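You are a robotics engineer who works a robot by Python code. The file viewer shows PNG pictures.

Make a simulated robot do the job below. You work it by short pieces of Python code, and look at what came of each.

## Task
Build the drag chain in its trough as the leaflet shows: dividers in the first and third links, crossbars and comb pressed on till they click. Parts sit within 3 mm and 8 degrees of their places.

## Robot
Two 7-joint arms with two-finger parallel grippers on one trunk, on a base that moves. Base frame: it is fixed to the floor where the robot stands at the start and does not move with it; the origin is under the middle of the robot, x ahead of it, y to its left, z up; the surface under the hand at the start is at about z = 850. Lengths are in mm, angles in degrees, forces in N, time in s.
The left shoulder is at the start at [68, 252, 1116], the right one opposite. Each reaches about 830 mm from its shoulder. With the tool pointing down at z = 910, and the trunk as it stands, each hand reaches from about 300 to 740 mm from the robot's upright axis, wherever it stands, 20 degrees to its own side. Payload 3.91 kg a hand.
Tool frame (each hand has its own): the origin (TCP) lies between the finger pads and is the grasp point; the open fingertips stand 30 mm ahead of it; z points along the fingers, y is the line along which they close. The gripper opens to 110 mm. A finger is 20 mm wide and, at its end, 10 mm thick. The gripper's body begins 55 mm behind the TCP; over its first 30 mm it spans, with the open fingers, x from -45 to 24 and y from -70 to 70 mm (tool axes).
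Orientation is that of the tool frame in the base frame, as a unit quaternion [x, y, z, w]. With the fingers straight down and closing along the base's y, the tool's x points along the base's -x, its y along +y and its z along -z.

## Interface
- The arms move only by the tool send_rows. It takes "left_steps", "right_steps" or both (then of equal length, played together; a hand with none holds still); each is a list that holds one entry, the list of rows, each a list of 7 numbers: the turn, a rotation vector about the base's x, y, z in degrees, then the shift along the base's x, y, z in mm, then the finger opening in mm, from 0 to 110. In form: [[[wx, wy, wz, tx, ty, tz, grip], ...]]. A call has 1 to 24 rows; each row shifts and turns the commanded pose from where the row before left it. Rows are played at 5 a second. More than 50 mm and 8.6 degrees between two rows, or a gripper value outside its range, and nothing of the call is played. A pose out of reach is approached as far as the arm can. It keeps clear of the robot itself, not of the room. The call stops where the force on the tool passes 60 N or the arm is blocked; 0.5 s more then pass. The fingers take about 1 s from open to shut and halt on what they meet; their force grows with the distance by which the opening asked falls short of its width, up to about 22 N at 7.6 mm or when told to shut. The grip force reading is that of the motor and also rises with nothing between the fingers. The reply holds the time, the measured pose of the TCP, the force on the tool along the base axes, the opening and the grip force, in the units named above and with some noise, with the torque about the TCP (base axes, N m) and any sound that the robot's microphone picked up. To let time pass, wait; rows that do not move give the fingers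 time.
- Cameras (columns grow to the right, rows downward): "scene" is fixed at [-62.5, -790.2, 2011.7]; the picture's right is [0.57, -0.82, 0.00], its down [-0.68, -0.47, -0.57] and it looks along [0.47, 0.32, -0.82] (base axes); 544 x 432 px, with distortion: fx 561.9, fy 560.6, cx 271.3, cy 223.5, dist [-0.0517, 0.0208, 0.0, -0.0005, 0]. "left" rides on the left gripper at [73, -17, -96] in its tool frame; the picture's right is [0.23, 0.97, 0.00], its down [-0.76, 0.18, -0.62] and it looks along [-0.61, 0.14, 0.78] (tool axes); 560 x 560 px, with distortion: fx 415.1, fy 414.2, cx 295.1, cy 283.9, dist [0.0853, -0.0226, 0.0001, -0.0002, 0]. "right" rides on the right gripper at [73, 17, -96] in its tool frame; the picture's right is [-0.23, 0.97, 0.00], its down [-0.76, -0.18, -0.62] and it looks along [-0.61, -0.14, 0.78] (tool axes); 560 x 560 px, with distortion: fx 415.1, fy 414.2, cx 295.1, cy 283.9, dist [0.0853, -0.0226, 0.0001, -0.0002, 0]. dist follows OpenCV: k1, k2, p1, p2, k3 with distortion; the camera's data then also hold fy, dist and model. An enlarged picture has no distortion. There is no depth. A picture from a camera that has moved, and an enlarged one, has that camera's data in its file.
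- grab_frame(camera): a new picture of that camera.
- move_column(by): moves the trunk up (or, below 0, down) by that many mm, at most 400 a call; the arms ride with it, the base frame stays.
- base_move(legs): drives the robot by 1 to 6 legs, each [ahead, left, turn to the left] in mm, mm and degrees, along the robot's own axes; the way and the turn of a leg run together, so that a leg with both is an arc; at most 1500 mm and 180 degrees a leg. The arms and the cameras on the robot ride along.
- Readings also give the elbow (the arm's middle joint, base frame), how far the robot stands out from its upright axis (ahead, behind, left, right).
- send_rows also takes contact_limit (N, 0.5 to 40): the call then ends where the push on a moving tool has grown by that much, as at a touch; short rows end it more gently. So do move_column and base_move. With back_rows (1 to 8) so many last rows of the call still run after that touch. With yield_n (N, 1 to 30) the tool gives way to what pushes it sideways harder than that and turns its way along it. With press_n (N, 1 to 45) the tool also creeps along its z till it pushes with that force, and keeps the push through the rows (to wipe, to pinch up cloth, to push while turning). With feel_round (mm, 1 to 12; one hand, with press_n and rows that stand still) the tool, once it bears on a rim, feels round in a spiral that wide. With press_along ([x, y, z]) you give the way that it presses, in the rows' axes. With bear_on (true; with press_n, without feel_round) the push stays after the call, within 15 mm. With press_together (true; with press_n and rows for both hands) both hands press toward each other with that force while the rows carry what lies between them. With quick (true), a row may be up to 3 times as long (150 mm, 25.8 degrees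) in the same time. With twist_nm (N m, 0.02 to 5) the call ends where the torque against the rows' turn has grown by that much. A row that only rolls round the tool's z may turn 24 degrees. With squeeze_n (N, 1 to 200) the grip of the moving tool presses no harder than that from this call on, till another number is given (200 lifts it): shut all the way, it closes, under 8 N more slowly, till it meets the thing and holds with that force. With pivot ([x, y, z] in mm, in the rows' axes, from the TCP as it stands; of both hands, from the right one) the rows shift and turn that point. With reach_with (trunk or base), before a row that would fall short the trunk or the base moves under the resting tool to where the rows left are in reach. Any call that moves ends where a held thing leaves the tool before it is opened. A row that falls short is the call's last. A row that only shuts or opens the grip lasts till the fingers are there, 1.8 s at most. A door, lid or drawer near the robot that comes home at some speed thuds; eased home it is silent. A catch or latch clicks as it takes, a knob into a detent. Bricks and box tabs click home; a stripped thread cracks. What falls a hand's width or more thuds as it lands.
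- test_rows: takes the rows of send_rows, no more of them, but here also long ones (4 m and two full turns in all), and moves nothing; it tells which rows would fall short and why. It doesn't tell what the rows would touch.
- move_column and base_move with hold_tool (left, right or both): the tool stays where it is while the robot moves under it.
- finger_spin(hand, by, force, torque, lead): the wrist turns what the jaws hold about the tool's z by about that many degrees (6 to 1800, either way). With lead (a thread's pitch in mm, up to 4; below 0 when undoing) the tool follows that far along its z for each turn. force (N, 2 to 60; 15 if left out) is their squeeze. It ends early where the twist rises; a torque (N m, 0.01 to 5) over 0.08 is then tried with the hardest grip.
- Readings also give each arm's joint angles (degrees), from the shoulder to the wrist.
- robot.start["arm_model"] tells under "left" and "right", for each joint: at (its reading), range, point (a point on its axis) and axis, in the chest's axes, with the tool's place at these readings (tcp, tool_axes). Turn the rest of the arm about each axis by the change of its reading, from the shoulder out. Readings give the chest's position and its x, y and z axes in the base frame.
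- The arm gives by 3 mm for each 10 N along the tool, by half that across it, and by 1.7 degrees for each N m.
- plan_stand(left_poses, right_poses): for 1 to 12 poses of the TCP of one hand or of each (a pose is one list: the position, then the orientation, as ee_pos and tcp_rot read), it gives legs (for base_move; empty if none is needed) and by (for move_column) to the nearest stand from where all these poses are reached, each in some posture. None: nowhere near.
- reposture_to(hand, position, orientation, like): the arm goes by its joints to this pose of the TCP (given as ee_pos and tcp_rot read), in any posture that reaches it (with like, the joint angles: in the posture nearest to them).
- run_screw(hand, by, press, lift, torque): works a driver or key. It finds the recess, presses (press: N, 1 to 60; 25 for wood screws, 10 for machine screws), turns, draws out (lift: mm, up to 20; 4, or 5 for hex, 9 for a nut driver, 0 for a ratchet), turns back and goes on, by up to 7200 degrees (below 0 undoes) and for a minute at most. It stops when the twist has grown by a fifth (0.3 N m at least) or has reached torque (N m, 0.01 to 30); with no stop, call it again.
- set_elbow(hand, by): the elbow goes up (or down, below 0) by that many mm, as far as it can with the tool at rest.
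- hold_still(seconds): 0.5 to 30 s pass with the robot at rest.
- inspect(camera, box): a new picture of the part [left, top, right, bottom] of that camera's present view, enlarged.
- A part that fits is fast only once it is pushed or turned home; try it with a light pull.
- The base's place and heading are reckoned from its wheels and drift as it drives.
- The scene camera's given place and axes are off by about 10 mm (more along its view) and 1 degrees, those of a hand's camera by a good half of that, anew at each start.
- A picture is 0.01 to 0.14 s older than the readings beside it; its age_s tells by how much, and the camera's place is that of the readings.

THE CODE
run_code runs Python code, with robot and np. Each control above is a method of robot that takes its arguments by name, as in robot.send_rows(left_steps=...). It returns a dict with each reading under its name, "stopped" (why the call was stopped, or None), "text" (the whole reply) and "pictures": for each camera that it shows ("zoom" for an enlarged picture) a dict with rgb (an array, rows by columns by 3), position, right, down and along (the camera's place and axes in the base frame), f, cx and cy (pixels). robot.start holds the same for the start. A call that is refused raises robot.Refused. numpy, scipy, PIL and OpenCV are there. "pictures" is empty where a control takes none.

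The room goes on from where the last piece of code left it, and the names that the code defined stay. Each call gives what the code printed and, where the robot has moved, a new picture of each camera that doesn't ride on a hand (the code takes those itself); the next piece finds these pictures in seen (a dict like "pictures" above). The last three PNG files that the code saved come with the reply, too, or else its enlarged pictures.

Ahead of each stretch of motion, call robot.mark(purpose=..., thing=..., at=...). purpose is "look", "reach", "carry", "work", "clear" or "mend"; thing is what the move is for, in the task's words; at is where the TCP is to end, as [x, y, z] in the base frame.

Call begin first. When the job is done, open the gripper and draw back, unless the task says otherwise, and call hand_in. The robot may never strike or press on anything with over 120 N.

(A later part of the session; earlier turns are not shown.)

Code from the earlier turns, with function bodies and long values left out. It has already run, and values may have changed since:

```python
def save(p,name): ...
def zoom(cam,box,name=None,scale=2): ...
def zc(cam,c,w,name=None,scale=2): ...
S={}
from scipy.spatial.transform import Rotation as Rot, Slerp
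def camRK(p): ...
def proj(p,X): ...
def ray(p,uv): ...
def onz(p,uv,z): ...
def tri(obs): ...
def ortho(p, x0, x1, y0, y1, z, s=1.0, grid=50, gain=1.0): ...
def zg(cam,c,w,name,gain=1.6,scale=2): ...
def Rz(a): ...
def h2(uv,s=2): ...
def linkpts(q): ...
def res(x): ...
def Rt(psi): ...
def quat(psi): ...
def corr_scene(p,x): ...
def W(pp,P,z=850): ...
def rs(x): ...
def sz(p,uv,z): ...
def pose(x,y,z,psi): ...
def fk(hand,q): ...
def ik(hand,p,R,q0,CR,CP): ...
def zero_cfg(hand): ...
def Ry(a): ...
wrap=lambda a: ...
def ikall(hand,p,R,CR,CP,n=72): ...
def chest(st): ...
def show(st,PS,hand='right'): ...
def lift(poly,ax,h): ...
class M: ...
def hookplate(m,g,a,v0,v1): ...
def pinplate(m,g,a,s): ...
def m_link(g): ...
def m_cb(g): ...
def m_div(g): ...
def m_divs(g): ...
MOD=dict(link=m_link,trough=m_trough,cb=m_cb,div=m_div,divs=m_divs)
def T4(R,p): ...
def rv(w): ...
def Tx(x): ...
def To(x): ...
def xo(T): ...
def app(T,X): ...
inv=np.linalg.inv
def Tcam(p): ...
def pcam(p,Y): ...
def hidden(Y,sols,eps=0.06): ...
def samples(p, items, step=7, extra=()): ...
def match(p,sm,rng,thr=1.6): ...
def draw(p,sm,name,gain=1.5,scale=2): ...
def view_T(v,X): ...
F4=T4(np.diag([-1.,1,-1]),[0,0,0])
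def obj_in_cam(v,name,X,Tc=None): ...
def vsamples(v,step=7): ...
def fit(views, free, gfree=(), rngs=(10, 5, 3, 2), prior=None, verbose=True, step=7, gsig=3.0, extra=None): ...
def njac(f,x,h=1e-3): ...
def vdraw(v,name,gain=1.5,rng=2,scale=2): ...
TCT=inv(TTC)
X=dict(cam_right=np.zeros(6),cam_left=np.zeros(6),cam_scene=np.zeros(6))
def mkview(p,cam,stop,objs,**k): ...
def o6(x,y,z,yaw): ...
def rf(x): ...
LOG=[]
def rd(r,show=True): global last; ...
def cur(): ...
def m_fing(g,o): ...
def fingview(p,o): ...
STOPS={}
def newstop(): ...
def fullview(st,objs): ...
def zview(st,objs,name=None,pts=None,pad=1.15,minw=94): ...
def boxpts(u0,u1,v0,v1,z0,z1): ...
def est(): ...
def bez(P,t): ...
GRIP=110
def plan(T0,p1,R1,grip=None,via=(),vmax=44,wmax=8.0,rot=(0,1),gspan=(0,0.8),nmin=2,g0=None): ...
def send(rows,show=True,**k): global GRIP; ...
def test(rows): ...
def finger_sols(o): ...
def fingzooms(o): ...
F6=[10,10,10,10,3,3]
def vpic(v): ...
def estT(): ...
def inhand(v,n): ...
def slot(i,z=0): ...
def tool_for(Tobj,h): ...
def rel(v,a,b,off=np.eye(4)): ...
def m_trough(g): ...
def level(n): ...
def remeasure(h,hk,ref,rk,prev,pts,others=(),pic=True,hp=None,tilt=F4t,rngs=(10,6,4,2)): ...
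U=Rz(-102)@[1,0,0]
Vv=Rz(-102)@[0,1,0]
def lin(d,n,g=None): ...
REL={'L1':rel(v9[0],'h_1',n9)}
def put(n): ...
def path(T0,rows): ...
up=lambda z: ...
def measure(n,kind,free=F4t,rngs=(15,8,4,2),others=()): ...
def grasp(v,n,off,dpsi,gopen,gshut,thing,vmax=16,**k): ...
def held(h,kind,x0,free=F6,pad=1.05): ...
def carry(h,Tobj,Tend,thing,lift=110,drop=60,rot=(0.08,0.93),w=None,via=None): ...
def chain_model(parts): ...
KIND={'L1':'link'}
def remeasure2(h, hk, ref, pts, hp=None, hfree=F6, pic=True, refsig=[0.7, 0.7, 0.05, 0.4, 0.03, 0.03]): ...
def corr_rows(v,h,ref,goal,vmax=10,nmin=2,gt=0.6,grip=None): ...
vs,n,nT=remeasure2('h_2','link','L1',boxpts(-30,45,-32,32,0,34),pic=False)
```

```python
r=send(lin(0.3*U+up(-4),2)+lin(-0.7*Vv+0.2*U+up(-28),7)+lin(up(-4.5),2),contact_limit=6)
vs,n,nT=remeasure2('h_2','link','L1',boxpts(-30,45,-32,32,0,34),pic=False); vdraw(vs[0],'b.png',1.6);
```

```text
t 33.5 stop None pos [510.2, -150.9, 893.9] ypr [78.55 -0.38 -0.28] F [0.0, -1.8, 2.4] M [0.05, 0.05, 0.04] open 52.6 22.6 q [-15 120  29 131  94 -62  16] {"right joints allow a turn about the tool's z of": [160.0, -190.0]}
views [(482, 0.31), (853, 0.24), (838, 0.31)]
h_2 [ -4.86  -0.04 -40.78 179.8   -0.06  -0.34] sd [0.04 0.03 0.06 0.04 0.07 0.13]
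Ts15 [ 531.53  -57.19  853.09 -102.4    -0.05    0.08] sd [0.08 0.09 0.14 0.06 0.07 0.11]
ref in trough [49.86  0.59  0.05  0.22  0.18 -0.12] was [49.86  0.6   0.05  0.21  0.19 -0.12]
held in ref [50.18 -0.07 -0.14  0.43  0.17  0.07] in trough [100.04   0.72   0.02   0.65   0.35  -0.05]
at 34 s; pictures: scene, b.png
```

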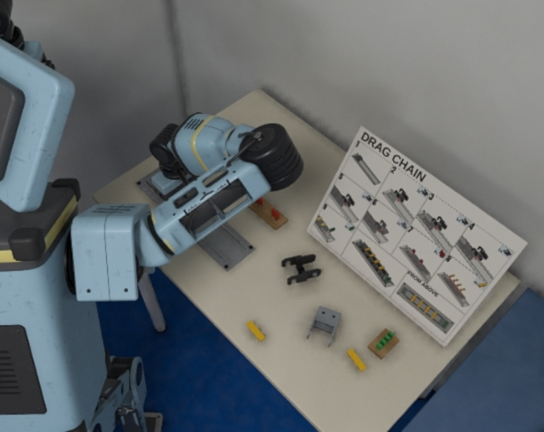

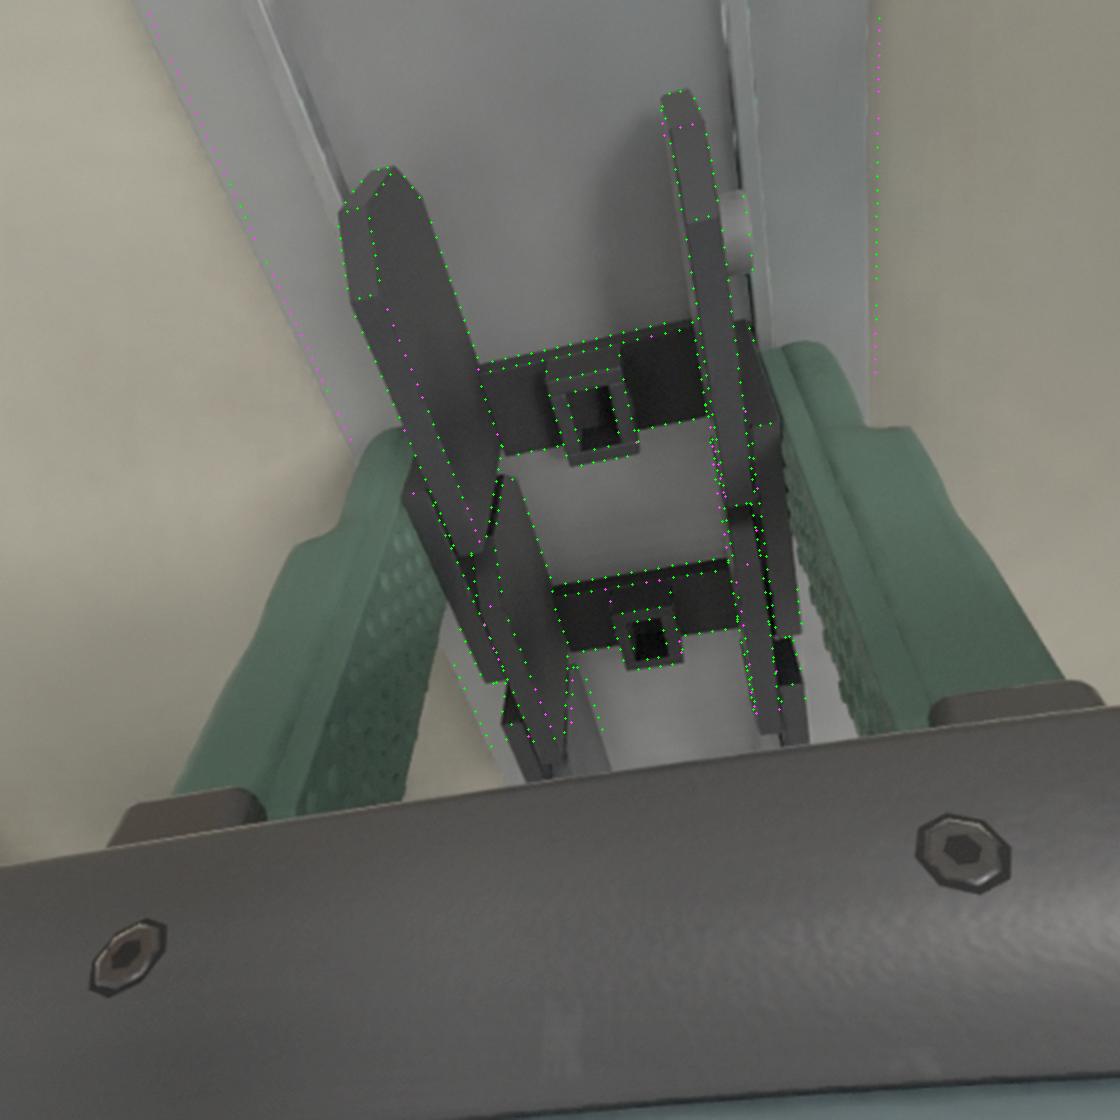

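```python
def obj_in_cam(v,name,X,Tc=None):
    if name.startswith('h_'): return inv(Tx(X['cam_'+v['cam']]))@TCT@F4@To(X[name])
    Ti=inv(view_T(v,X) if Tc is None else Tc)
    if name.startswith('r_'): return Ti@To(X[v['T']])@To(X[name])
    return Ti@To(X[name])
X['r_L1']=np.array([49.9,0.2,0,0,0,0.]); PLACED=[('r_L1','link')]
def chainfit(vs,h,hfree=F6,sig=[.6,.6,0,.5,0,0],verbose=True):
    nT=vs[0]['T']; pr={n:X[n].copy() for n,k in PLACED}; pr[nT]=X['T'].copy()
    fit(vs[:1],{nT:[3,3,1,.1,0,0]},rngs=(10,6,3),verbose=False,step=4,prior=pr)
    fr={nT:[1.5,1.5,1,.12,.12,.12],**{n:SIGS.get(n,sig) for n,k in PLACED}}
    fit(vs[:1],fr,rngs=(8,5,3),verbose=False,step=4,prior=pr)
    if h: fr[h]=hfree
    fit(vs,fr,rngs=(6,4,2),prior=pr,verbose=verbose)
SIGS={}
def look(h,hk,ref,pts,hp=None,hfree=F6,pic=2,**k):
    st=newstop(); nT='T'+st; X[nT]=X['T'].copy(); ob=([(h,hk)] if h else [])+[(nT,'trough')]+list(PLACED)
    global CURT; CURT=nT
    vs=[fullview(st,ob),zview(st,ob,ref,pts=pts,pad=1.0)]+([zview(st,ob,h,pts=hp,pad=1.05)] if h else [])
    chainfit(vs,h,hfree,**k)
    if h: print('held in ref',rel(vs[0],h,ref),'in trough',rel(vs[0],h,nT))
    vdraw(vs[0],'a.png',1.4,scale=pic); vdraw(vs[1],'b.png',1.6,scale=pic)
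    return vs
def fullview(st,objs): return mkview(STOPS[st]['p'],'right',st,objs,open=STOPS[st]['r']['right_opening'],T='T'+st)
ob=[('h_2','link'),(nT,'trough')]+PLACED
vv=[dict(a,objs=ob,T=nT) for a in vs]; X[nT]=X['T'].copy(); chainfit(vv,'h_2')
x=rel(vv[0],'h_2',nT); print(x); X['r_L2']=np.array([x[0],x[1],0,x[3],0,0]); PLACED.append(('r_L2','link'))
def release(thing,dz=1.0,g1=52,g2=70):
    robot.mark(purpose="clear",thing=thing,at=(cur()[:3,3]+up(dz)).tolist())
    send([[0,0,0,0,0,dz,g1],[0,0,0,0,0,0,g2]])
def reach(gp,psi,grip,thing,hov=40,lift=(70,90),drop=50,rot=(0.1,0.95),w=None,gspan=(0.1,0.8),go=True):
    T0=estT(); rows=plan(T0,gp+up(hov),Rt(psi) if w is None else w,grip,via=[T0[:3,3]+up(l) for l in lift]+[gp+up(hov+drop)],rot=rot,gspan=gspan); path(T0,rows)
    r=test(rows+[[0,0,0,0,0,-hov,grip]])
    if 'every row' not in r['text']: raise Exception('reach')
    if go:
        robot.mark(purpose="reach",thing=thing,at=list(map(float,gp)))
        send(rows); print('goal',gp+up(hov),psi,'est',xo(est()@F4))
release("second link")
X['A']=o6(653.5,-51.5,850.3,-2.1)
reach(app(To(X['A']),[-5,0,40]),177.9,76,"third link",lift=(60,70),drop=20,rot=(0.2,1))
```

```text
views [(523, 0.26), (918, 0.25), (874, 0.3)]
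Ts15 [ 532.23  -57.13  853.1  -102.11    0.06    0.05] sd [0.11 0.28 0.13 0.06 0.06 0.09]
r_L1 [50.03 -0.36  0.   -0.07  0.    0.  ] sd [0.3  0.05 0.08]
h_2 [ -4.86  -0.03 -40.78 179.8   -0.06  -0.34] sd [0.04 0.03 0.06 0.04 0.07 0.13]
[100.24  -0.47  -0.03   0.36   0.24  -0.02]
t 34.2 stop None pos [510.3, -150.9, 893.9] ypr [78.55 -0.22 -0.27] F [0.3, -0.5, -0.2] M [-0.02, -0.01, -0.01] open 70.4 0.0 q [-15 120  29 131  94 -62  16] {"right joints allow a turn about the tool's z of": [160.0, -190.0]}
[[511, -151, 910, 79, 70], [518, -146, 936, 79, 71], [526, -140, 944, 87, 71], [536, -133, 948, 94, 72], [546, -125, 951, 102, 72], [557, -118, 952, 109, 73], [567, -110, 952, 117, 74], [577, -103, 951, 124, 74], [588, -95, 951, 132, 75], [598, -88, 949, 139, 75], [609, -80, 948, 147, 76], [619, -73, 945, 154, 76], [629, -65, 943, 162, 76], [639, -58, 939, 169, 76], [646, -53, 934, 175, 76], [649, -51, 930, 178, 76]]
17 every row is in reach
t 37.8 stop None pos [649.0, -49.7, 929.7] ypr [177.71   0.11   0.35] F [-0.5, -0.1, -0.2] M [0.02, 0.0, 0.01] open 75.9 0.1 q [ -33  136   49   92  110  -70 -105] {"right joints allow a turn about the tool's z of": [280.0, -70.0]}
goal [648.5  -51.32 930.3 ] 177.9 est [649.45 -49.46 930.4  177.56   0.08   0.22]
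at 38 s; pictures: scene
```

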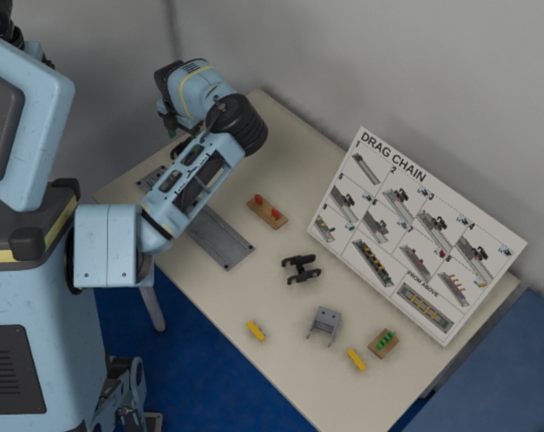

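```python
vA=measure('A','link')
```

```text
views [(291, 0.33), (558, 0.25)]
A [651.73 -51.78 849.61  -2.34   0.07   0.03] sd [0.07 0.04 0.13 0.05 0.08 0.13]
in hand frame [  -2.07    2.1   -80.8  -179.9     0.15    0.24]
at 38 s; pictures: a.png
```

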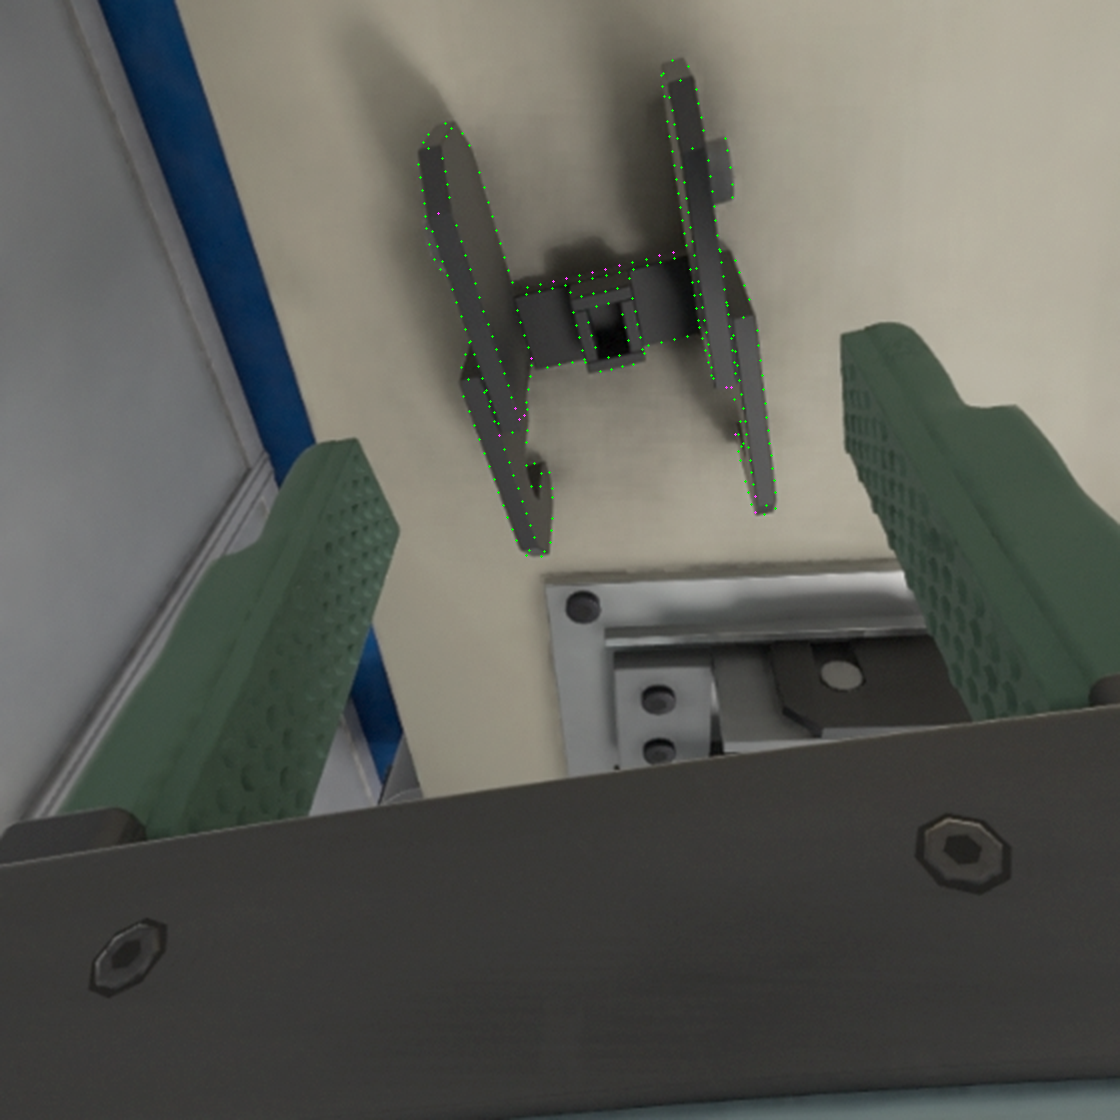

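```python
grasp(vA[0],'A',[-5,0,40],180,64,40,"third link")
vh3=held('h_3','link',[-5,0,-40,180,0,0])
def carry(h,Tobj,Tend,thing,lift=(110,),drop=50,rot=(0.08,0.95),w=None,via=None,tail=(6,4,2)):
    Tg=tool_for(Tobj,h); Te=tool_for(Tend,h); T0=estT(); p=Tg[:3,3]+up(sum(tail))
    rows=plan(T0,p,Tg[:3,:3] if w is None else w,via=via or [T0[:3,3]+up(l) for l in lift]+[p+up(drop)],rot=rot)+[[0,0,0,0,0,-t,GRIP] for t in tail]; path(T0,rows)
    r=test(rows+lin(Te[:3,3]-Tg[:3,3],1))
    if 'every row' not in r['text']: raise Exception('reach')
    robot.mark(purpose="carry",thing=thing,at=Te[:3,3].tolist())
    send(rows); print('goal',xo(Tg@F4),'est',xo(est()@F4))
X['T']=np.array([532.0,-57.2,853.8,-102.08,0,0])
assert 51<last['right_opening']<54 and abs(X['h_3'][1])<1
carry('h_3',slot(3,40),slot(3),"third link",lift=(70,90),drop=25,rot=(0.17,0.97))
```

```text
t 39.6 stop None pos [646.0, -51.6, 888.6] ypr [177.71   0.22   0.23] F [-0.7, -0.5, -0.4] M [-0.01, 0.0, 0.0] open 52.5 22.1 q [ -37  136   47   93  107  -65 -103] {"right joints allow a turn about the tool's z of": [280.0, -70.0]}
views [(338, 0.37), (597, 0.3)]
h_3 [ -5.55  -0.19 -40.43 180.09   0.27   0.38] sd [0.06 0.03 0.09 0.04 0.08 0.18]
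[[646, -52, 905, 178, 40], [642, -56, 935, 177, 40], [636, -63, 947, 169, 40], [626, -72, 956, 162, 40], [616, -83, 961, 154, 40], [604, -94, 964, 146, 40], [593, -106, 966, 139, 40], [582, -117, 967, 131, 40], [571, -128, 967, 123, 40], [560, -140, 966, 116, 40], [548, -151, 965, 108, 40], [537, -162, 964, 101, 40], [526, -174, 961, 93, 40], [515, -185, 958, 85, 40], [507, -193, 954, 79, 40], [502, -198, 946, 78, 40], [502, -198, 940, 78, 40], [502, -198, 936, 78, 40], [502, -198, 934, 78, 40]]
20 every row is in reach
t 43.7 stop None pos [501.8, -199.6, 934.1] ypr [78.14  0.16  0.02] F [-0.9, -0.7, -0.5] M [0.01, 0.01, 0.0] open 52.5 22.1 q [ -2 103  28 136  95 -79  10] {"right joints allow a turn about the tool's z of": [160.0, -180.0]}
goal [ 501.84 -198.2   934.19   77.83    0.27    0.38] est [ 502.4  -199.39  935.07   78.09    0.09   -0.16]
at 44 s; pictures: scene, a.png
```

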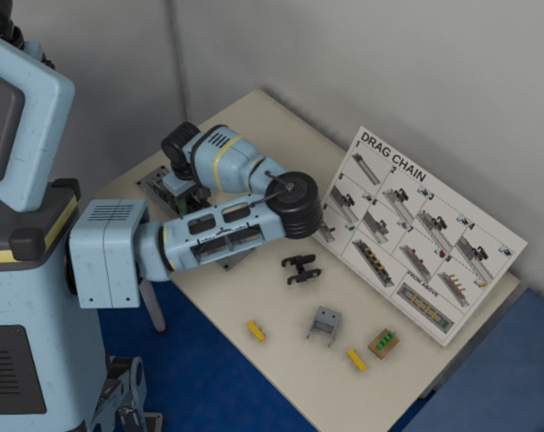

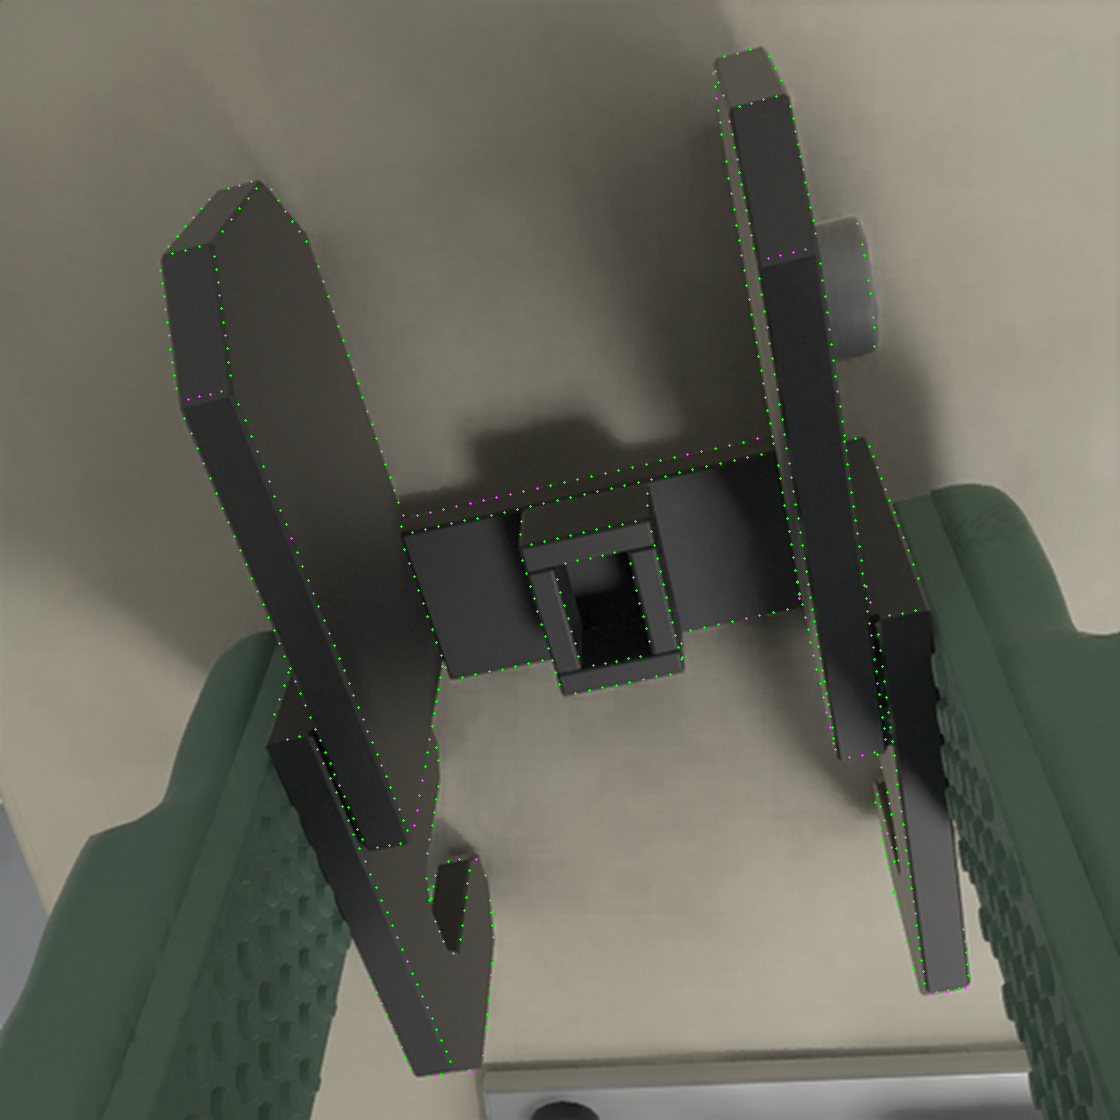

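```python
LB=boxpts(-30,45,-32,32,0,34)
vs=look('h_3','link','r_L2',LB,pic=1)
```

```text
Traceback (most recent call last):
  File "code47", line 3, in <module>
    vs=look('h_3','link','r_L2',LB,pic=1)
  File "code44", line 20, in look
    chainfit(vs,h,hfree,**k)
    ~~~~~~~~^^^^^^^^^^^^^^^^
  File "code44", line 14, in chainfit
    fit(vs,fr,rngs=(6,4,2),prior=pr,verbose=verbose)
    ~~~^^^^^^^^^^^^^^^^^^^^^^^^^^^^^^^^^^^^^^^^^^^^^
  File "code44", line 5, in obj_in_cam
    if name.startswith('r_'): return Ti@To(X[v['T']])@To(X[name])
                                             ~^^^^^
KeyError: 'T'
at 44 s; pictures: 185_zoom.png, 186_zoom.png
```

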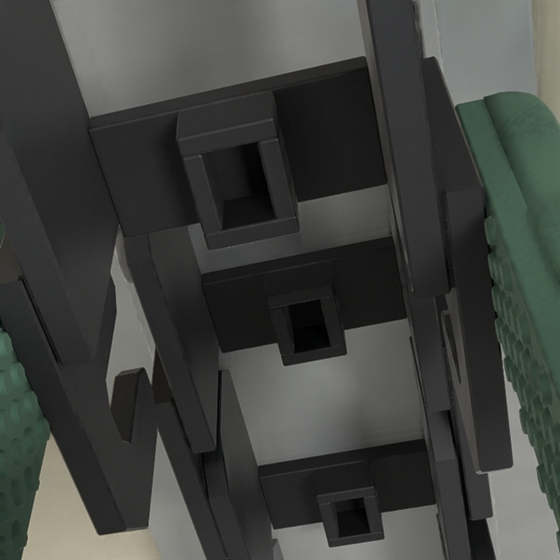

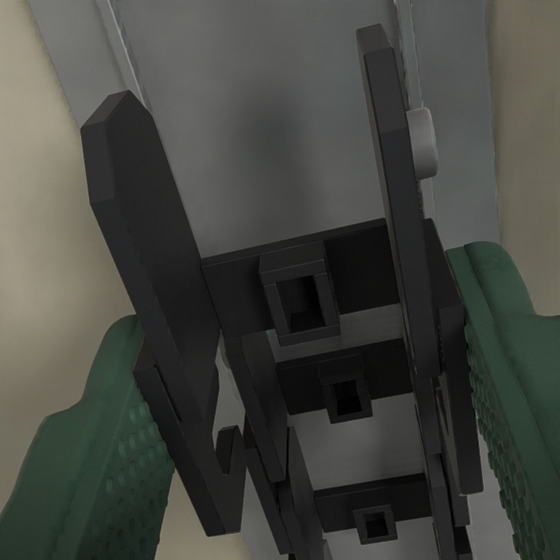

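```python
def obj_in_cam(v,name,X,Tc=None):
    if name.startswith('h_'): return inv(Tx(X['cam_'+v['cam']]))@TCT@F4@To(X[name])
    Ti=inv(view_T(v,X) if Tc is None else Tc)
    if name.startswith('r_'): return Ti@To(X[v.get('T','T'+v['stop'])])@To(X[name])
    return Ti@To(X[name])
def Wp(v,n): return view_T(v,X)@obj_in_cam(v,n,X)
def corr_rows(v,h,ref,goal,vmax=10,nmin=1,gt=0.6,gy=0.7,grip=None):
    Tt=v['Tn']@TCT; Th=Tt@F4@To(X[h]); Tg=Wp(v,ref)@To(np.array(goal,float))
    w=np.degrees(Rot.from_matrix(Tg[:3,:3]@Th[:3,:3].T).as_rotvec())*[gt,gt,gy]
    d=Tg[:3,3]+rv(w)@(Tt[:3,3]-Th[:3,3])-Tt[:3,3]; print('shift',d,'turn',w); n=max(nmin,int(np.ceil(np.linalg.norm(d)/vmax)))
    return [[*(w/n).round(4).tolist(),*(d/n).round(3).tolist(),GRIP]]*n
vs=look('h_3','link','r_L2',LB,pic=1); print(last['right_elbow'],last['chest position'])
```

```text
views [(621, 0.28), (1388, 0.25), (1124, 0.23)]
Ts19 [ 533.11  -56.61  854.34 -102.08    0.11    0.02] sd [0.15 0.38 0.18 0.06 0.06 0.09]
r_L1 [49.95 -0.4   0.   -0.09  0.    0.  ] sd [0.39 0.1  0.11]
r_L2 [100.2   -0.65   0.     0.32   0.     0.  ] sd [0.39 0.08 0.08]
h_3 [ -5.6   -0.15 -40.38 180.1    0.24   0.15] sd [0.04 0.02 0.06 0.03 0.05 0.13]
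held in ref [51.32  0.38 40.38 -0.05  0.04  0.29] in trough [151.52   0.01  40.38   0.27   0.04   0.29]
[463.6, -497.5, 1179.6] [58.3, -87.9, 1124.5]
at 44 s; pictures: a.png, b.png
```

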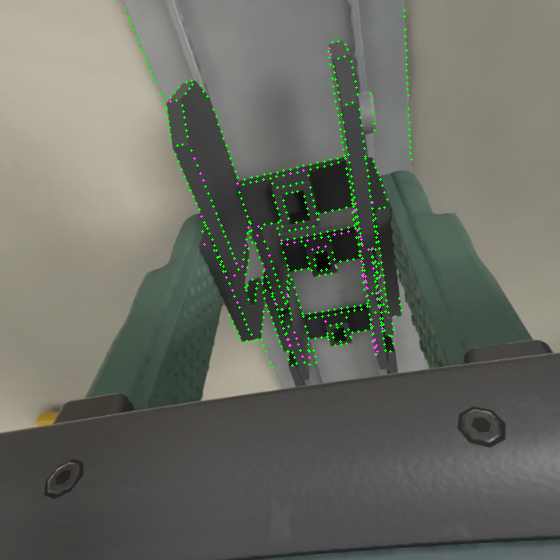

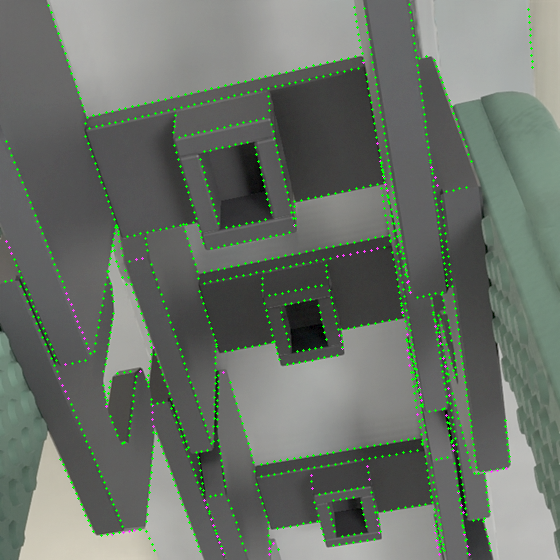

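```python
send(corr_rows(vs[0],'h_3','r_L2',[50.0,-0.05,34.8,0,0,0],gt=0,gy=0,nmin=2))
vs=look('h_3','link','r_L2',LB,pic=1,verbose=False)
```

```text
shift [-0.14  1.38 -5.58] turn [-0.  0.  0.]
t 44.4 stop None pos [500.4, -197.4, 929.5] ypr [78.14  0.16  0.02] F [0.5, -1.2, -1.2] M [-0.06, 0.01, 0.01] open 52.5 21.8 q [ -3 104  28 137  95 -78  11] {"right joints allow a turn about the tool's z of": [160.0, -180.0]}
held in ref [49.29 -0.71 35.89 -0.06  0.05  0.19] in trough [149.49  -1.05  35.89   0.26   0.05   0.19]
at 44 s; pictures: scene, a.png, b.png
```

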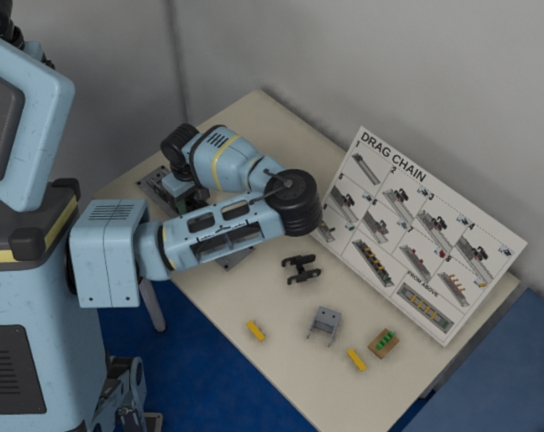

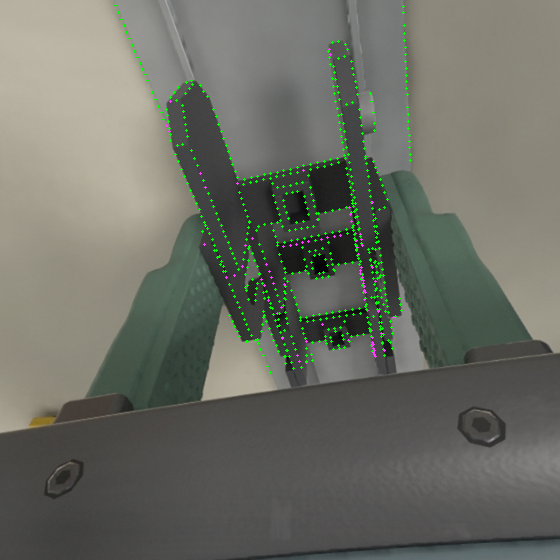

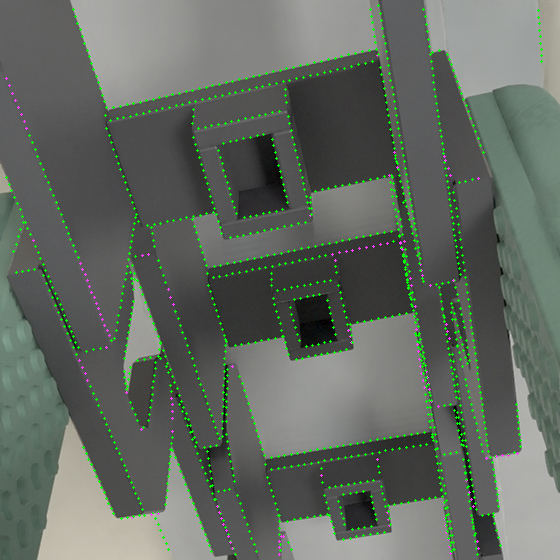

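```python
vs=look('h_3','link','r_L2',LB,pic=1,verbose=False)
e=rel(vs[0],'h_3','r_L2')
if abs(e[1])>0.3:
    send(lin(-0.8*e[1]*Vv+0.5*(50-e[0])*U+up(-1),1))
    vs=look('h_3','link','r_L2',LB,pic=1,verbose=False)
```

```text
held in ref [49.29 -0.71 35.88 -0.07  0.05  0.18] in trough [149.5   -1.05  35.88   0.26   0.05   0.18]
t 45.1 stop None pos [502.2, -198.0, 928.0] ypr [78.14  0.16  0.02] F [0.6, -0.8, -1.3] M [0.0, -0.04, 0.01] open 52.5 21.5 q [ -4 104  28 136  95 -78  11] {"right joints allow a turn about the tool's z of": [160.0, -180.0]}
held in ref [49.35  0.32 34.53 -0.02 -0.01  0.26] in trough [149.58   0.01  34.53   0.33  -0.01   0.26]
at 45 s; pictures: scene, a.png, b.png
```

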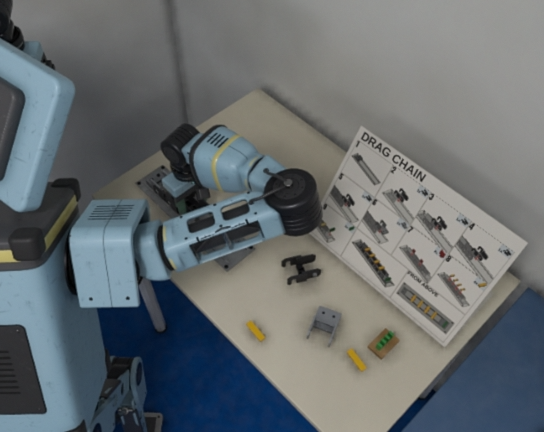

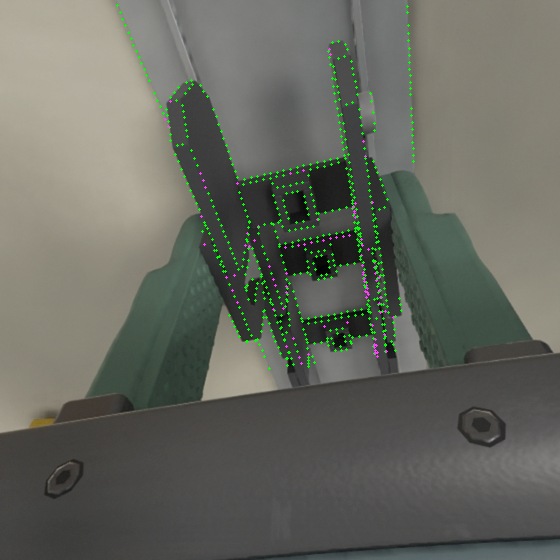

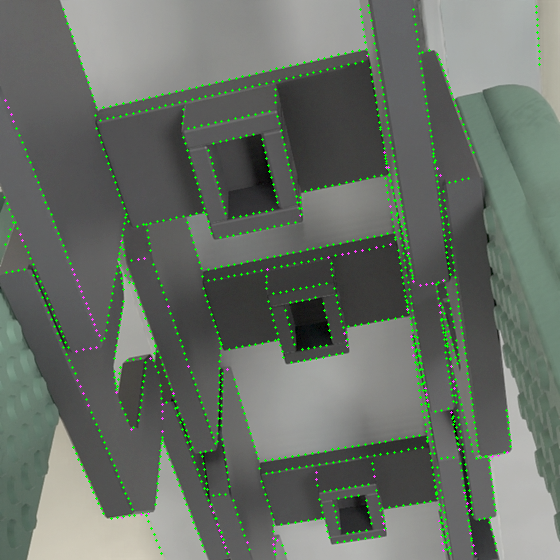

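```python
r=send(lin(-0.2*Vv+0.2*U+up(-1.5),1)+lin(0.3*U+up(-3),1)+lin(-0.2*Vv+0.1*U+up(-27),7)+lin(up(-4.5),2),contact_limit=6)
vs=look('h_3','link','r_L2',LB,pic=1)
```

```text
t 48.0 stop stopped in row 11 (right hand): the force on the tool changed by as much as was asked; the commanded pose now lies on the row's line, as far along as the tool got pos [500.7, -199.2, 894.0] ypr [78.14  0.16  0.02] F [0.6, 0.3, -0.2] M [-0.03, -0.03, 0.01] open 52.5 22.6 q [ -8 105  25 136  89 -72  12] {"right joints allow a turn about the tool's z of": [160.0, -180.0], 'stopped in row 11 (right hand)': "the force on the tool changed by as much as was asked; the commanded pose now lies on the row's line, as far along as the tool got"}
views [(548, 0.28), (873, 0.28), (919, 0.24)]
Ts23 [ 532.28  -57.96  854.71 -102.08    0.08    0.04] sd [0.22 0.42 0.19 0.07 0.06 0.08]
r_L1 [49.98 -0.29  0.    0.03  0.    0.  ] sd [0.43 0.2  0.3 ]
r_L2 [100.45   0.01   0.     0.28   0.     0.  ] sd [0.43 0.1  0.09]
h_3 [ -5.59  -0.17 -40.42 180.07   0.25   0.02] sd [0.04 0.03 0.06 0.04 0.07 0.12]
held in ref [50.3  -0.21 -0.01  0.01  0.06  0.12] in trough [150.75   0.06  -0.01   0.29   0.06   0.12]
at 48 s; pictures: scene, a.png, b.png
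```

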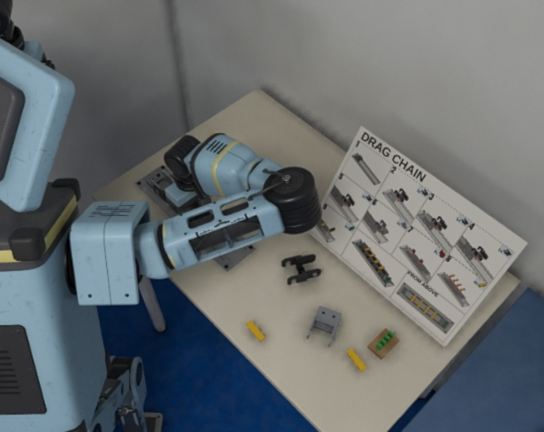

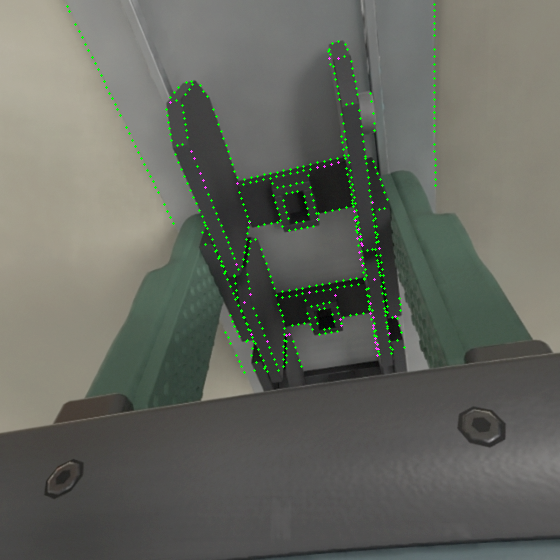

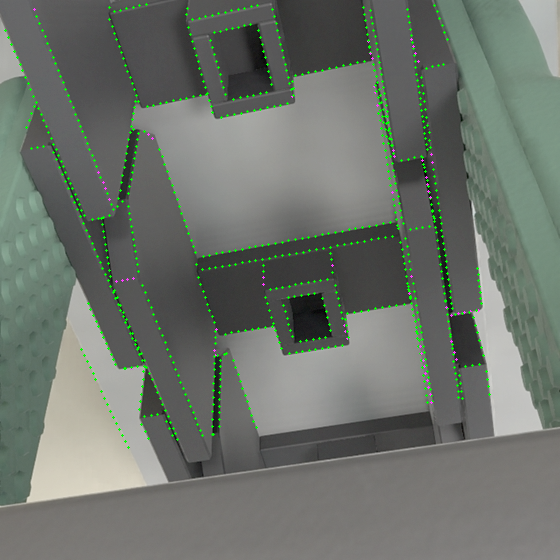

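```python
x=rel(vs[0],'h_3',CURT); X['r_L3']=np.array([x[0],x[1],0,x[3],0,0]); PLACED.append(('r_L3','link'))
def tour(P):
    T0=estT(); a=np.r_[T0[:3,3],xo(T0@F4)[3]]; rows=[]
    for b in P:
        b=np.array(b,float); rows.append([0,0,float(b[3]-a[3]),*map(float,b[:3]-a[:3]),GRIP]); a=b
    return test(rows)
tour([(501,-199,950,78),(518,-493,950,140),(518,-493,890,140),(518,-493,950,140),(491,-247,950,78),(491,-247,894,78),(491,-247,950,78),(430,-613,950,192),(430,-613,890,192),(430,-613,950,192),(481,-296,950,78),(481,-296,894,78)])
tour([(501,-199,950,78),(518,-493,950,140),(518,-493,890,140),(518,-493,950,140),(491,-247,950,78),(491,-247,894,78),(491,-247,950,78),(430,-613,950,12),(430,-613,890,12),(430,-613,950,12),(481,-296,950,-102),(481,-296,894,-102)])
PS=dict(D=(521,-494,895,140),E=(430,-613,895,12),E2=(430,-613,895,192),P1=(527,-106,900,78),P4=(491,-247,900,78),P5=(481,-296,900,78),P5b=(481,-296,900,-102),dv=(613,-360,900,78),cb1=(737,-88,885,156),cb2=(337,-499,885,163),cb2b=(337,-499,885,-17),cb2c=(337,-499,885,73),cb3=(401,-711,885,157),comb=(467,-741,895,78),combP=(474,-326,905,78))
for st in [(-45,-100,36),(-20,-70,25),(-60,-160,36)]: show(st,PS)
```

```text
12 right hand would fall short: row 8, 9, 10, 11 (row 8: joint 7 at its end (1 is at the shoulder); short by 31.0 mm and 10.0 degrees; another posture of the arm reaches the last pose; with reach_with the robot looks for a place from which the rows are in reach)
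12 right hand would fall short: row 11, 12 (row 11: joint 4, 7 at its end (1 is at the shoulder); short by 7.0 mm and 2.0 degrees; another posture of the arm reaches the last pose; with reach_with the robot looks for a place from which the rows are in reach)
(-45, -100, 36) shoulder [ 158. -264. 1116.] left hand [ 321.  128. 1205.]
 D     |   28 [ 107  118  -90  107   92  -79 -116] ez1142 |   37 [128  19 100 107 -95 -76 132] ez1158
 E     |   12 [ 55 135 -90 104 137 -40 -30] ez1307 |   39 [ 131   40   96  104  -96  -75 -118] ez1163
 E2    |   12 [ 55 135 -90 104 137 -40 150] ez1307 |   39 [131  40  96 104 -96 -75  62] ez1163
 P1    |   28 [-35 118  52 113  96 -72   5] ez1180 |   30 [ 130   65 -108  113   91  -81    5] ez1138
 P4    |   15 [ 15 130 -17 128 108 -43 -13] ez1309 |   15 [-24  86  49 128  86 -89  -7] ez1100
 P5    |   14 [ 22 133 -31 130 111 -38 -22] ez1326 |   14 [ 150   -8  122  130 -101  -51 -150] ez1278
 P5b   |   14 [ 22 133 -31 130 111 -38 158] ez1326 |   14 [ 150   -8  122  130 -101  -51   30] ez1278
 dv    |   43 [ 36 103 -25  98 101 -71 -40] ez1182 |   29 [ 140    7  114   98 -110  -62 -137] ez1224
 cb1   |    8 [ -58  138   72   49  103  -80 -114] ez1123 |   29 [ 125   41 -114   49  107  -78 -115] ez1132
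 cb2   |    1 [  40  145  -90  136  129  -15 -168] ez1367 |    8 [  97   23   98  136  -76 -105   75] ez1002
 cb2b  |    1 [ 40 145 -90 136 129 -15  12] ez1367 |    8 [  97   23   98  136  -76 -105 -105] ez1002
 cb2c  |    1 [ 40 145 -90 136 129 -15 -78] ez1367 |    8 [106  24  98 136 -80 -96 163] ez1050
 cb3   |   24 [ -27  122  -91   86 -112  -63  101] ez1202 |   38 [129  57  95  86 -97 -77  97] ez1141
 comb  |   25 [  76  121  -98   66  133  -61 -111] ez1214 |   19 [ -43   55   86   66   76  -96 -102] ez1061
 combP |   13 [ 31 132 -39 131 110 -40 -27] ez1324 |   13 [ 140   -9  111  131  -96  -63 -158] ez1229
(-20, -70, 25) shoulder [ 148. -270. 1116.] left hand [ 383.   84. 1205.]
 D     |   38 [  85  107  -71  105   96  -75 -116] ez1163 |   32 [ 134    9  107  105 -101  -68  135] ez1195
 E     |   23 [106 124 -91 103  94 -77  -8] ez1150 |   39 [ 130   28   99  103  -97  -74 -116] ez1167
 E2    |   17 [ 43 130 -73 103 136 -40 152] ez1304 |   39 [130  28  99 103 -97 -74  64] ez1167
 P1    |   18 [-45 129  64 111  95 -74   3] ez1169 |   33 [ 129   53 -108  111   93  -79    4] ez1149
 P4    |   18 [  0 128   5 126 105 -49 -11] ez1284 |   18 [ 142   79 -121  126   89  -81   -7] ez1137
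 P5    |   15 [ 11 129 -11 128 107 -45 -20] ez1302 |   15 [117  89 -93 128  87 -86 -14] ez1113
 P5b   |   13 [ 10 133 -12 128 110 -40 158] ez1317 |   10 [ 160  -11  137  128 -110  -40   37] ez1317
 dv    |   40 [-17 104  31  96  99 -75 -40] ez1167 |   30 [ 138   81 -116   96   92  -82  -39] ez1130
 cb1   |   -4 [ -66  152   92   43   88  -87 -117] ez1093 |   22 [ 125   26 -122   43  116  -76 -119] ez1137
 cb2   |    8 [  65  138  -82  135   98  -42 -141] ez1300 |    8 [  99   11   93  135  -77 -104   77] ez1005
 cb2b  |    8 [ 65 138 -82 135  98 -42  39] ez1300 |    8 [  99   11   93  135  -77 -104 -103] ez1005
 cb2c  |    8 [ 65 138 -82 135  98 -42 -51] ez1300 |    8 [126  14 101 135 -86 -76 163] ez1150
 cb3   |   17 [  -3  129  -80   86 -145  -46  119] ez1272 |   39 [128  45  98  86 -98 -75  98] ez1148
 comb  |   35 [ 100  112  -90   66  103  -77 -101] ez1146 |   20 [ -39   66   78   66   78  -94 -100] ez1069
 combP |   15 [ 17 131 -20 129 109 -42 -26] ez1315 |   15 [-47  85  72 129  87 -88 -19] ez1106
(-60, -160, 36) shoulder [ 143. -324. 1116.] left hand [ 306.   68. 1205.]
 D     |   33 [  89  113  -77  110   96  -73 -106] ez1173 |   33 [133  11 105 110 -98 -69 138] ez1191
 E     |   13 [ 94 133 -90 112  99 -67   1] ez1201 |   32 [ 125   29   97  112  -92  -79 -116] ez1144
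 E2    |   10 [ 43 136 -81 112 140 -33 156] ez1330 |   32 [125  29  97 112 -92 -79  64] ez1144
 P1    |   19 [-47 127  66 104  96 -76   6] ez1160 |   34 [ 127   55 -106  104   93  -80    6] ez1140
 P4    |   20 [  1 124   5 123 104 -53  -4] ez1270 |   20 [ 128   81 -106  123   88  -84    0] ez1122
 P5    |   17 [ 12 129 -13 127 108 -44 -12] ez1305 |   17 [ 12  87  13 127  85 -89  -6] ez1095
 P5b   |    9 [  9 138 -16 127 116 -35 163] ez1333 |   11 [ 158  -10  135  127 -110  -42   46] ez1312
 dv    |   43 [  2 104  10  96 101 -72 -33] ez1179 |   27 [ 95  86 -70  96  88 -87 -32] ez1105
 cb1   |   -9 [ -65  156   91   20   89  -86 -124] ez1094 |    0 [ 105   17  -16   20   20  -96 -131] ez1070
 cb2   |    1 [  33  145  -78  142  110  -12 -138] ez1372 |    1 [  98   10   95  142  -77 -105   82] ez1000
 cb2b  |    1 [ 33 145 -78 142 110 -12  42] ez1372 |    1 [  98   10   95  142  -77 -105  -98] ez1000
 cb2c  |    1 [ 33 145 -78 142 110 -12 -48] ez1372 |    1 [107  11  97 142 -79 -96 170] ez1049
 cb3   |   16 [   3  131  -90   98 -139  -41  116] ez1291 |   39 [128  47  96  98 -95 -76  95] ez1147
 comb  |   22 [  60  124  -90   80  139  -52 -104] ez1255 |   20 [-46  53  84  80  80 -95 -89] ez1065
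 combP |   15 [ 19 131 -22 129 110 -41 -17] ez1318 |   15 [-26  82  53 129  85 -92 -10] ez1087
at 48 s; pictures: scene
```

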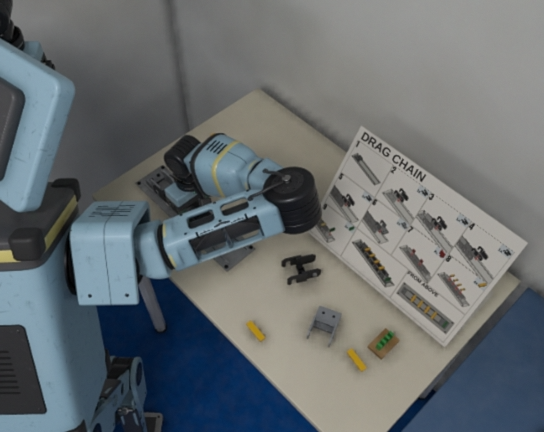

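```python
tour([(501,-199,950,78),(491,-247,950,78),(430,-613,950,-80),(430,-613,930,-168),(430,-613,890,-168),(430,-613,950,-168),(455,-450,950,-45),(481,-296,950,78),(481,-296,894,78)])
release("third link",0.3)
X['D']=o6(522,-496,850.3,-40.3)
reach(app(To(X['D']),[-5,0,40]),139.7,76,"fourth link",lift=(70,90),drop=30,rot=(0.12,0.95))
```

```text
9 every row is in reach
t 48.7 stop None pos [500.7, -199.2, 894.0] ypr [78.14  0.16  0.02] F [0.7, 0.1, -0.1] M [-0.02, 0.0, 0.04] open 70.4 0.1 q [ -8 105  25 136  89 -72  12] {"right joints allow a turn about the tool's z of": [160.0, -180.0]}
[[501, -200, 911, 78, 70], [502, -209, 941, 80, 70], [504, -240, 958, 87, 71], [506, -275, 964, 95, 72], [508, -311, 965, 103, 73], [510, -347, 963, 111, 74], [512, -383, 960, 118, 75], [514, -419, 955, 126, 76], [516, -454, 949, 134, 76], [517, -481, 940, 140, 76], [518, -493, 930, 140, 76]]
12 every row is in reach
t 51.3 stop None pos [518.4, -494.3, 930.8] ypr [139.76   0.03   0.25] F [-0.3, 0.5, -0.6] M [-0.02, 0.01, -0.03] open 76.3 0.1 q [ -43   51   84  122   84 -103 -111] {"right joints allow a turn about the tool's z of": [280.0, -60.0]}
goal [ 518.19 -492.77  930.3 ] 139.7 est [ 519.26 -494.94  931.46  139.55   -0.1     0.06]
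at 51 s; pictures: scene
```

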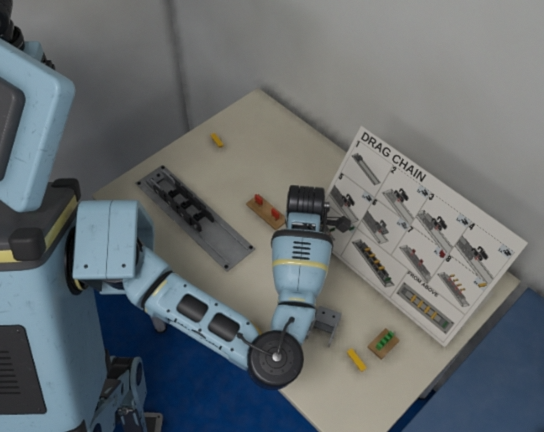

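```python
vD=measure('D','link')
```

```text
views [(287, 0.25), (566, 0.2)]
D [ 521.06 -498.61  849.93  -40.63    0.09    0.02] sd [0.05 0.06 0.12 0.05 0.08 0.13]
in hand frame [ -3.68   1.77 -81.53 179.82  -0.01   0.07]
at 51 s; pictures: a.png
```

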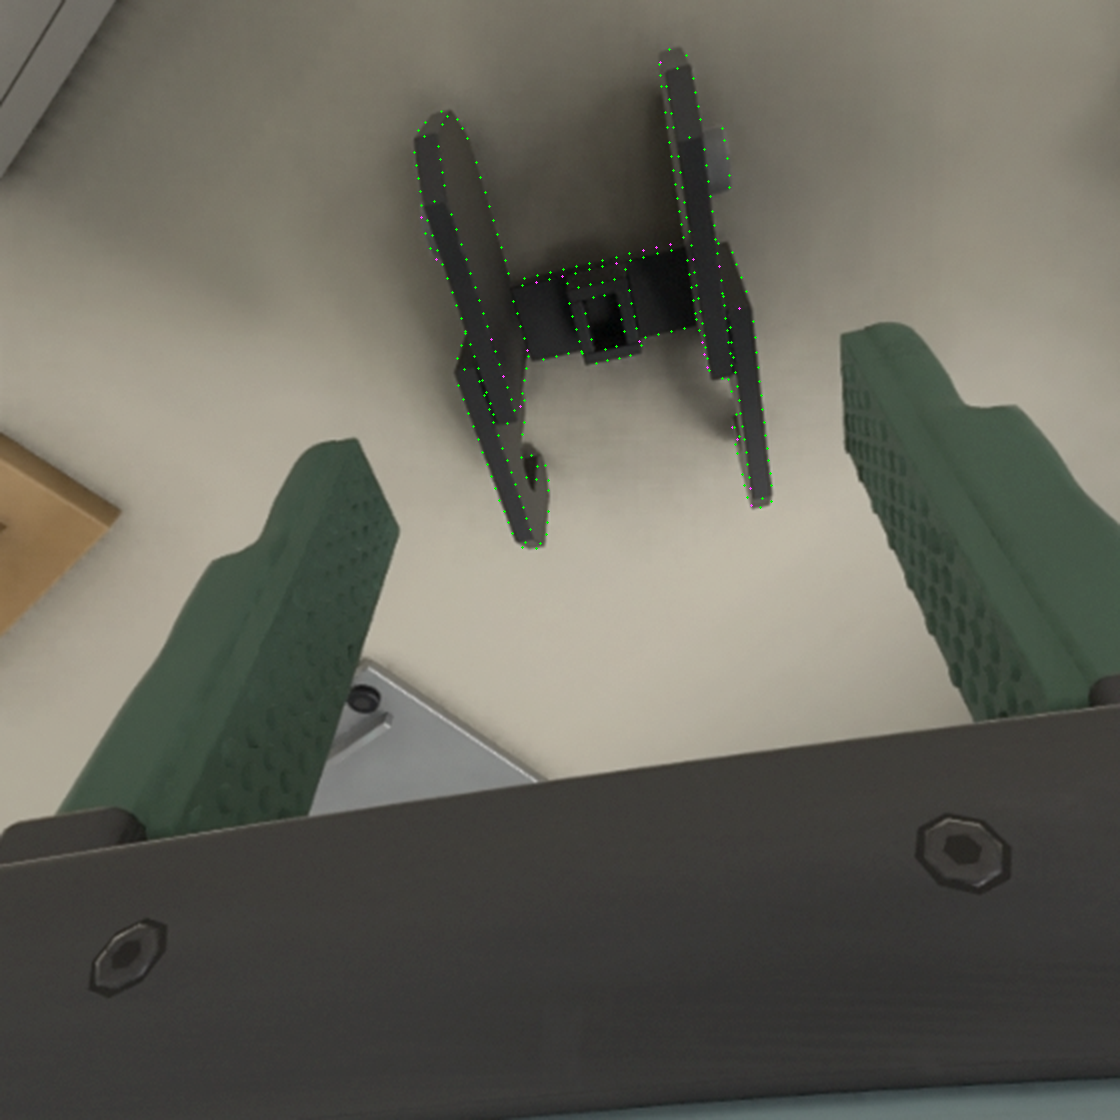

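```python
print(last['right_elbow'])
S['ch3']=zg('scene',(185,205),100,'c.png',1.8)
def rd(r,show=True):
    global last
    last=r; LOG.append({k:v for k,v in r.items() if k!='pictures'})
    if show:
        print('t',r['t'],'stop',(r['stopped'] or '')[:90],'pos',r['right_ee_pos'],'ypr',xo(cur()@F4)[3:].round(2),'F',r['right_wrist_force'],'M',r['right_ft_torque'],'open',r['right_opening'],r['right_grip_force'],'q',np.round(r['right_joint angles']).astype(int),'elbow',np.round(r['right_elbow']),{k:v for k,v in r.items() if k not in robot.start and not k.startswith(('stopped','left','right joints'))})
    return r
grasp(vD[0],'D',[-5,0,40.5],180,64,40,"fourth link")
vh4=held('h_4','link',[-5,0,-40,180,0,0])
assert 51<last['right_opening']<54 and abs(X['h_4'][1])<1
carry('h_4',slot(4,40),slot(4),"fourth link",lift=(70,90),drop=25,rot=(0.12,0.95))
```

```text
[240.6, -609.9, 1052.4]
t 53.0 stop  pos [515.6, -492.4, 887.4] ypr [139.76  -0.04   0.11] F [0.1, -0.4, 0.5] M [-0.05, -0.01, 0.0] open 52.8 22.4 q [ -43   49   76  122   80  -97 -112] elbow [ 233. -608. 1047.] {}
views [(333, 0.31), (599, 0.25)]
h_4 [ -6.61  -0.13 -38.59 180.03   0.17   0.2 ] sd [0.06 0.04 0.08 0.04 0.08 0.17]
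[[516, -492, 904, 140, 40], [515, -486, 932, 137, 40], [513, -463, 952, 130, 40], [510, -434, 961, 122, 40], [507, -404, 964, 115, 40], [504, -373, 965, 107, 40], [501, -342, 965, 99, 40], [498, -312, 963, 92, 40], [495, -281, 959, 84, 40], [493, -258, 953, 78, 40], [492, -246, 944, 78, 40], [492, -246, 938, 78, 40], [492, -246, 934, 78, 40], [492, -246, 932, 78, 40]]
15 every row is in reach
t 56.3 stop  pos [492.1, -247.1, 933.3] ypr [77.91  0.23  0.11] F [0.2, -0.3, -0.1] M [-0.02, 0.03, 0.0] open 52.8 22.0 q [-46  86  77 140  91 -92   5] elbow [ 423. -547. 1111.] {}
goal [ 491.55 -246.17  932.36   77.89    0.17    0.2 ] est [ 491.85 -246.25  934.03   77.8     0.28    0.07]
at 56 s; pictures: scene, c.png, a.png
```

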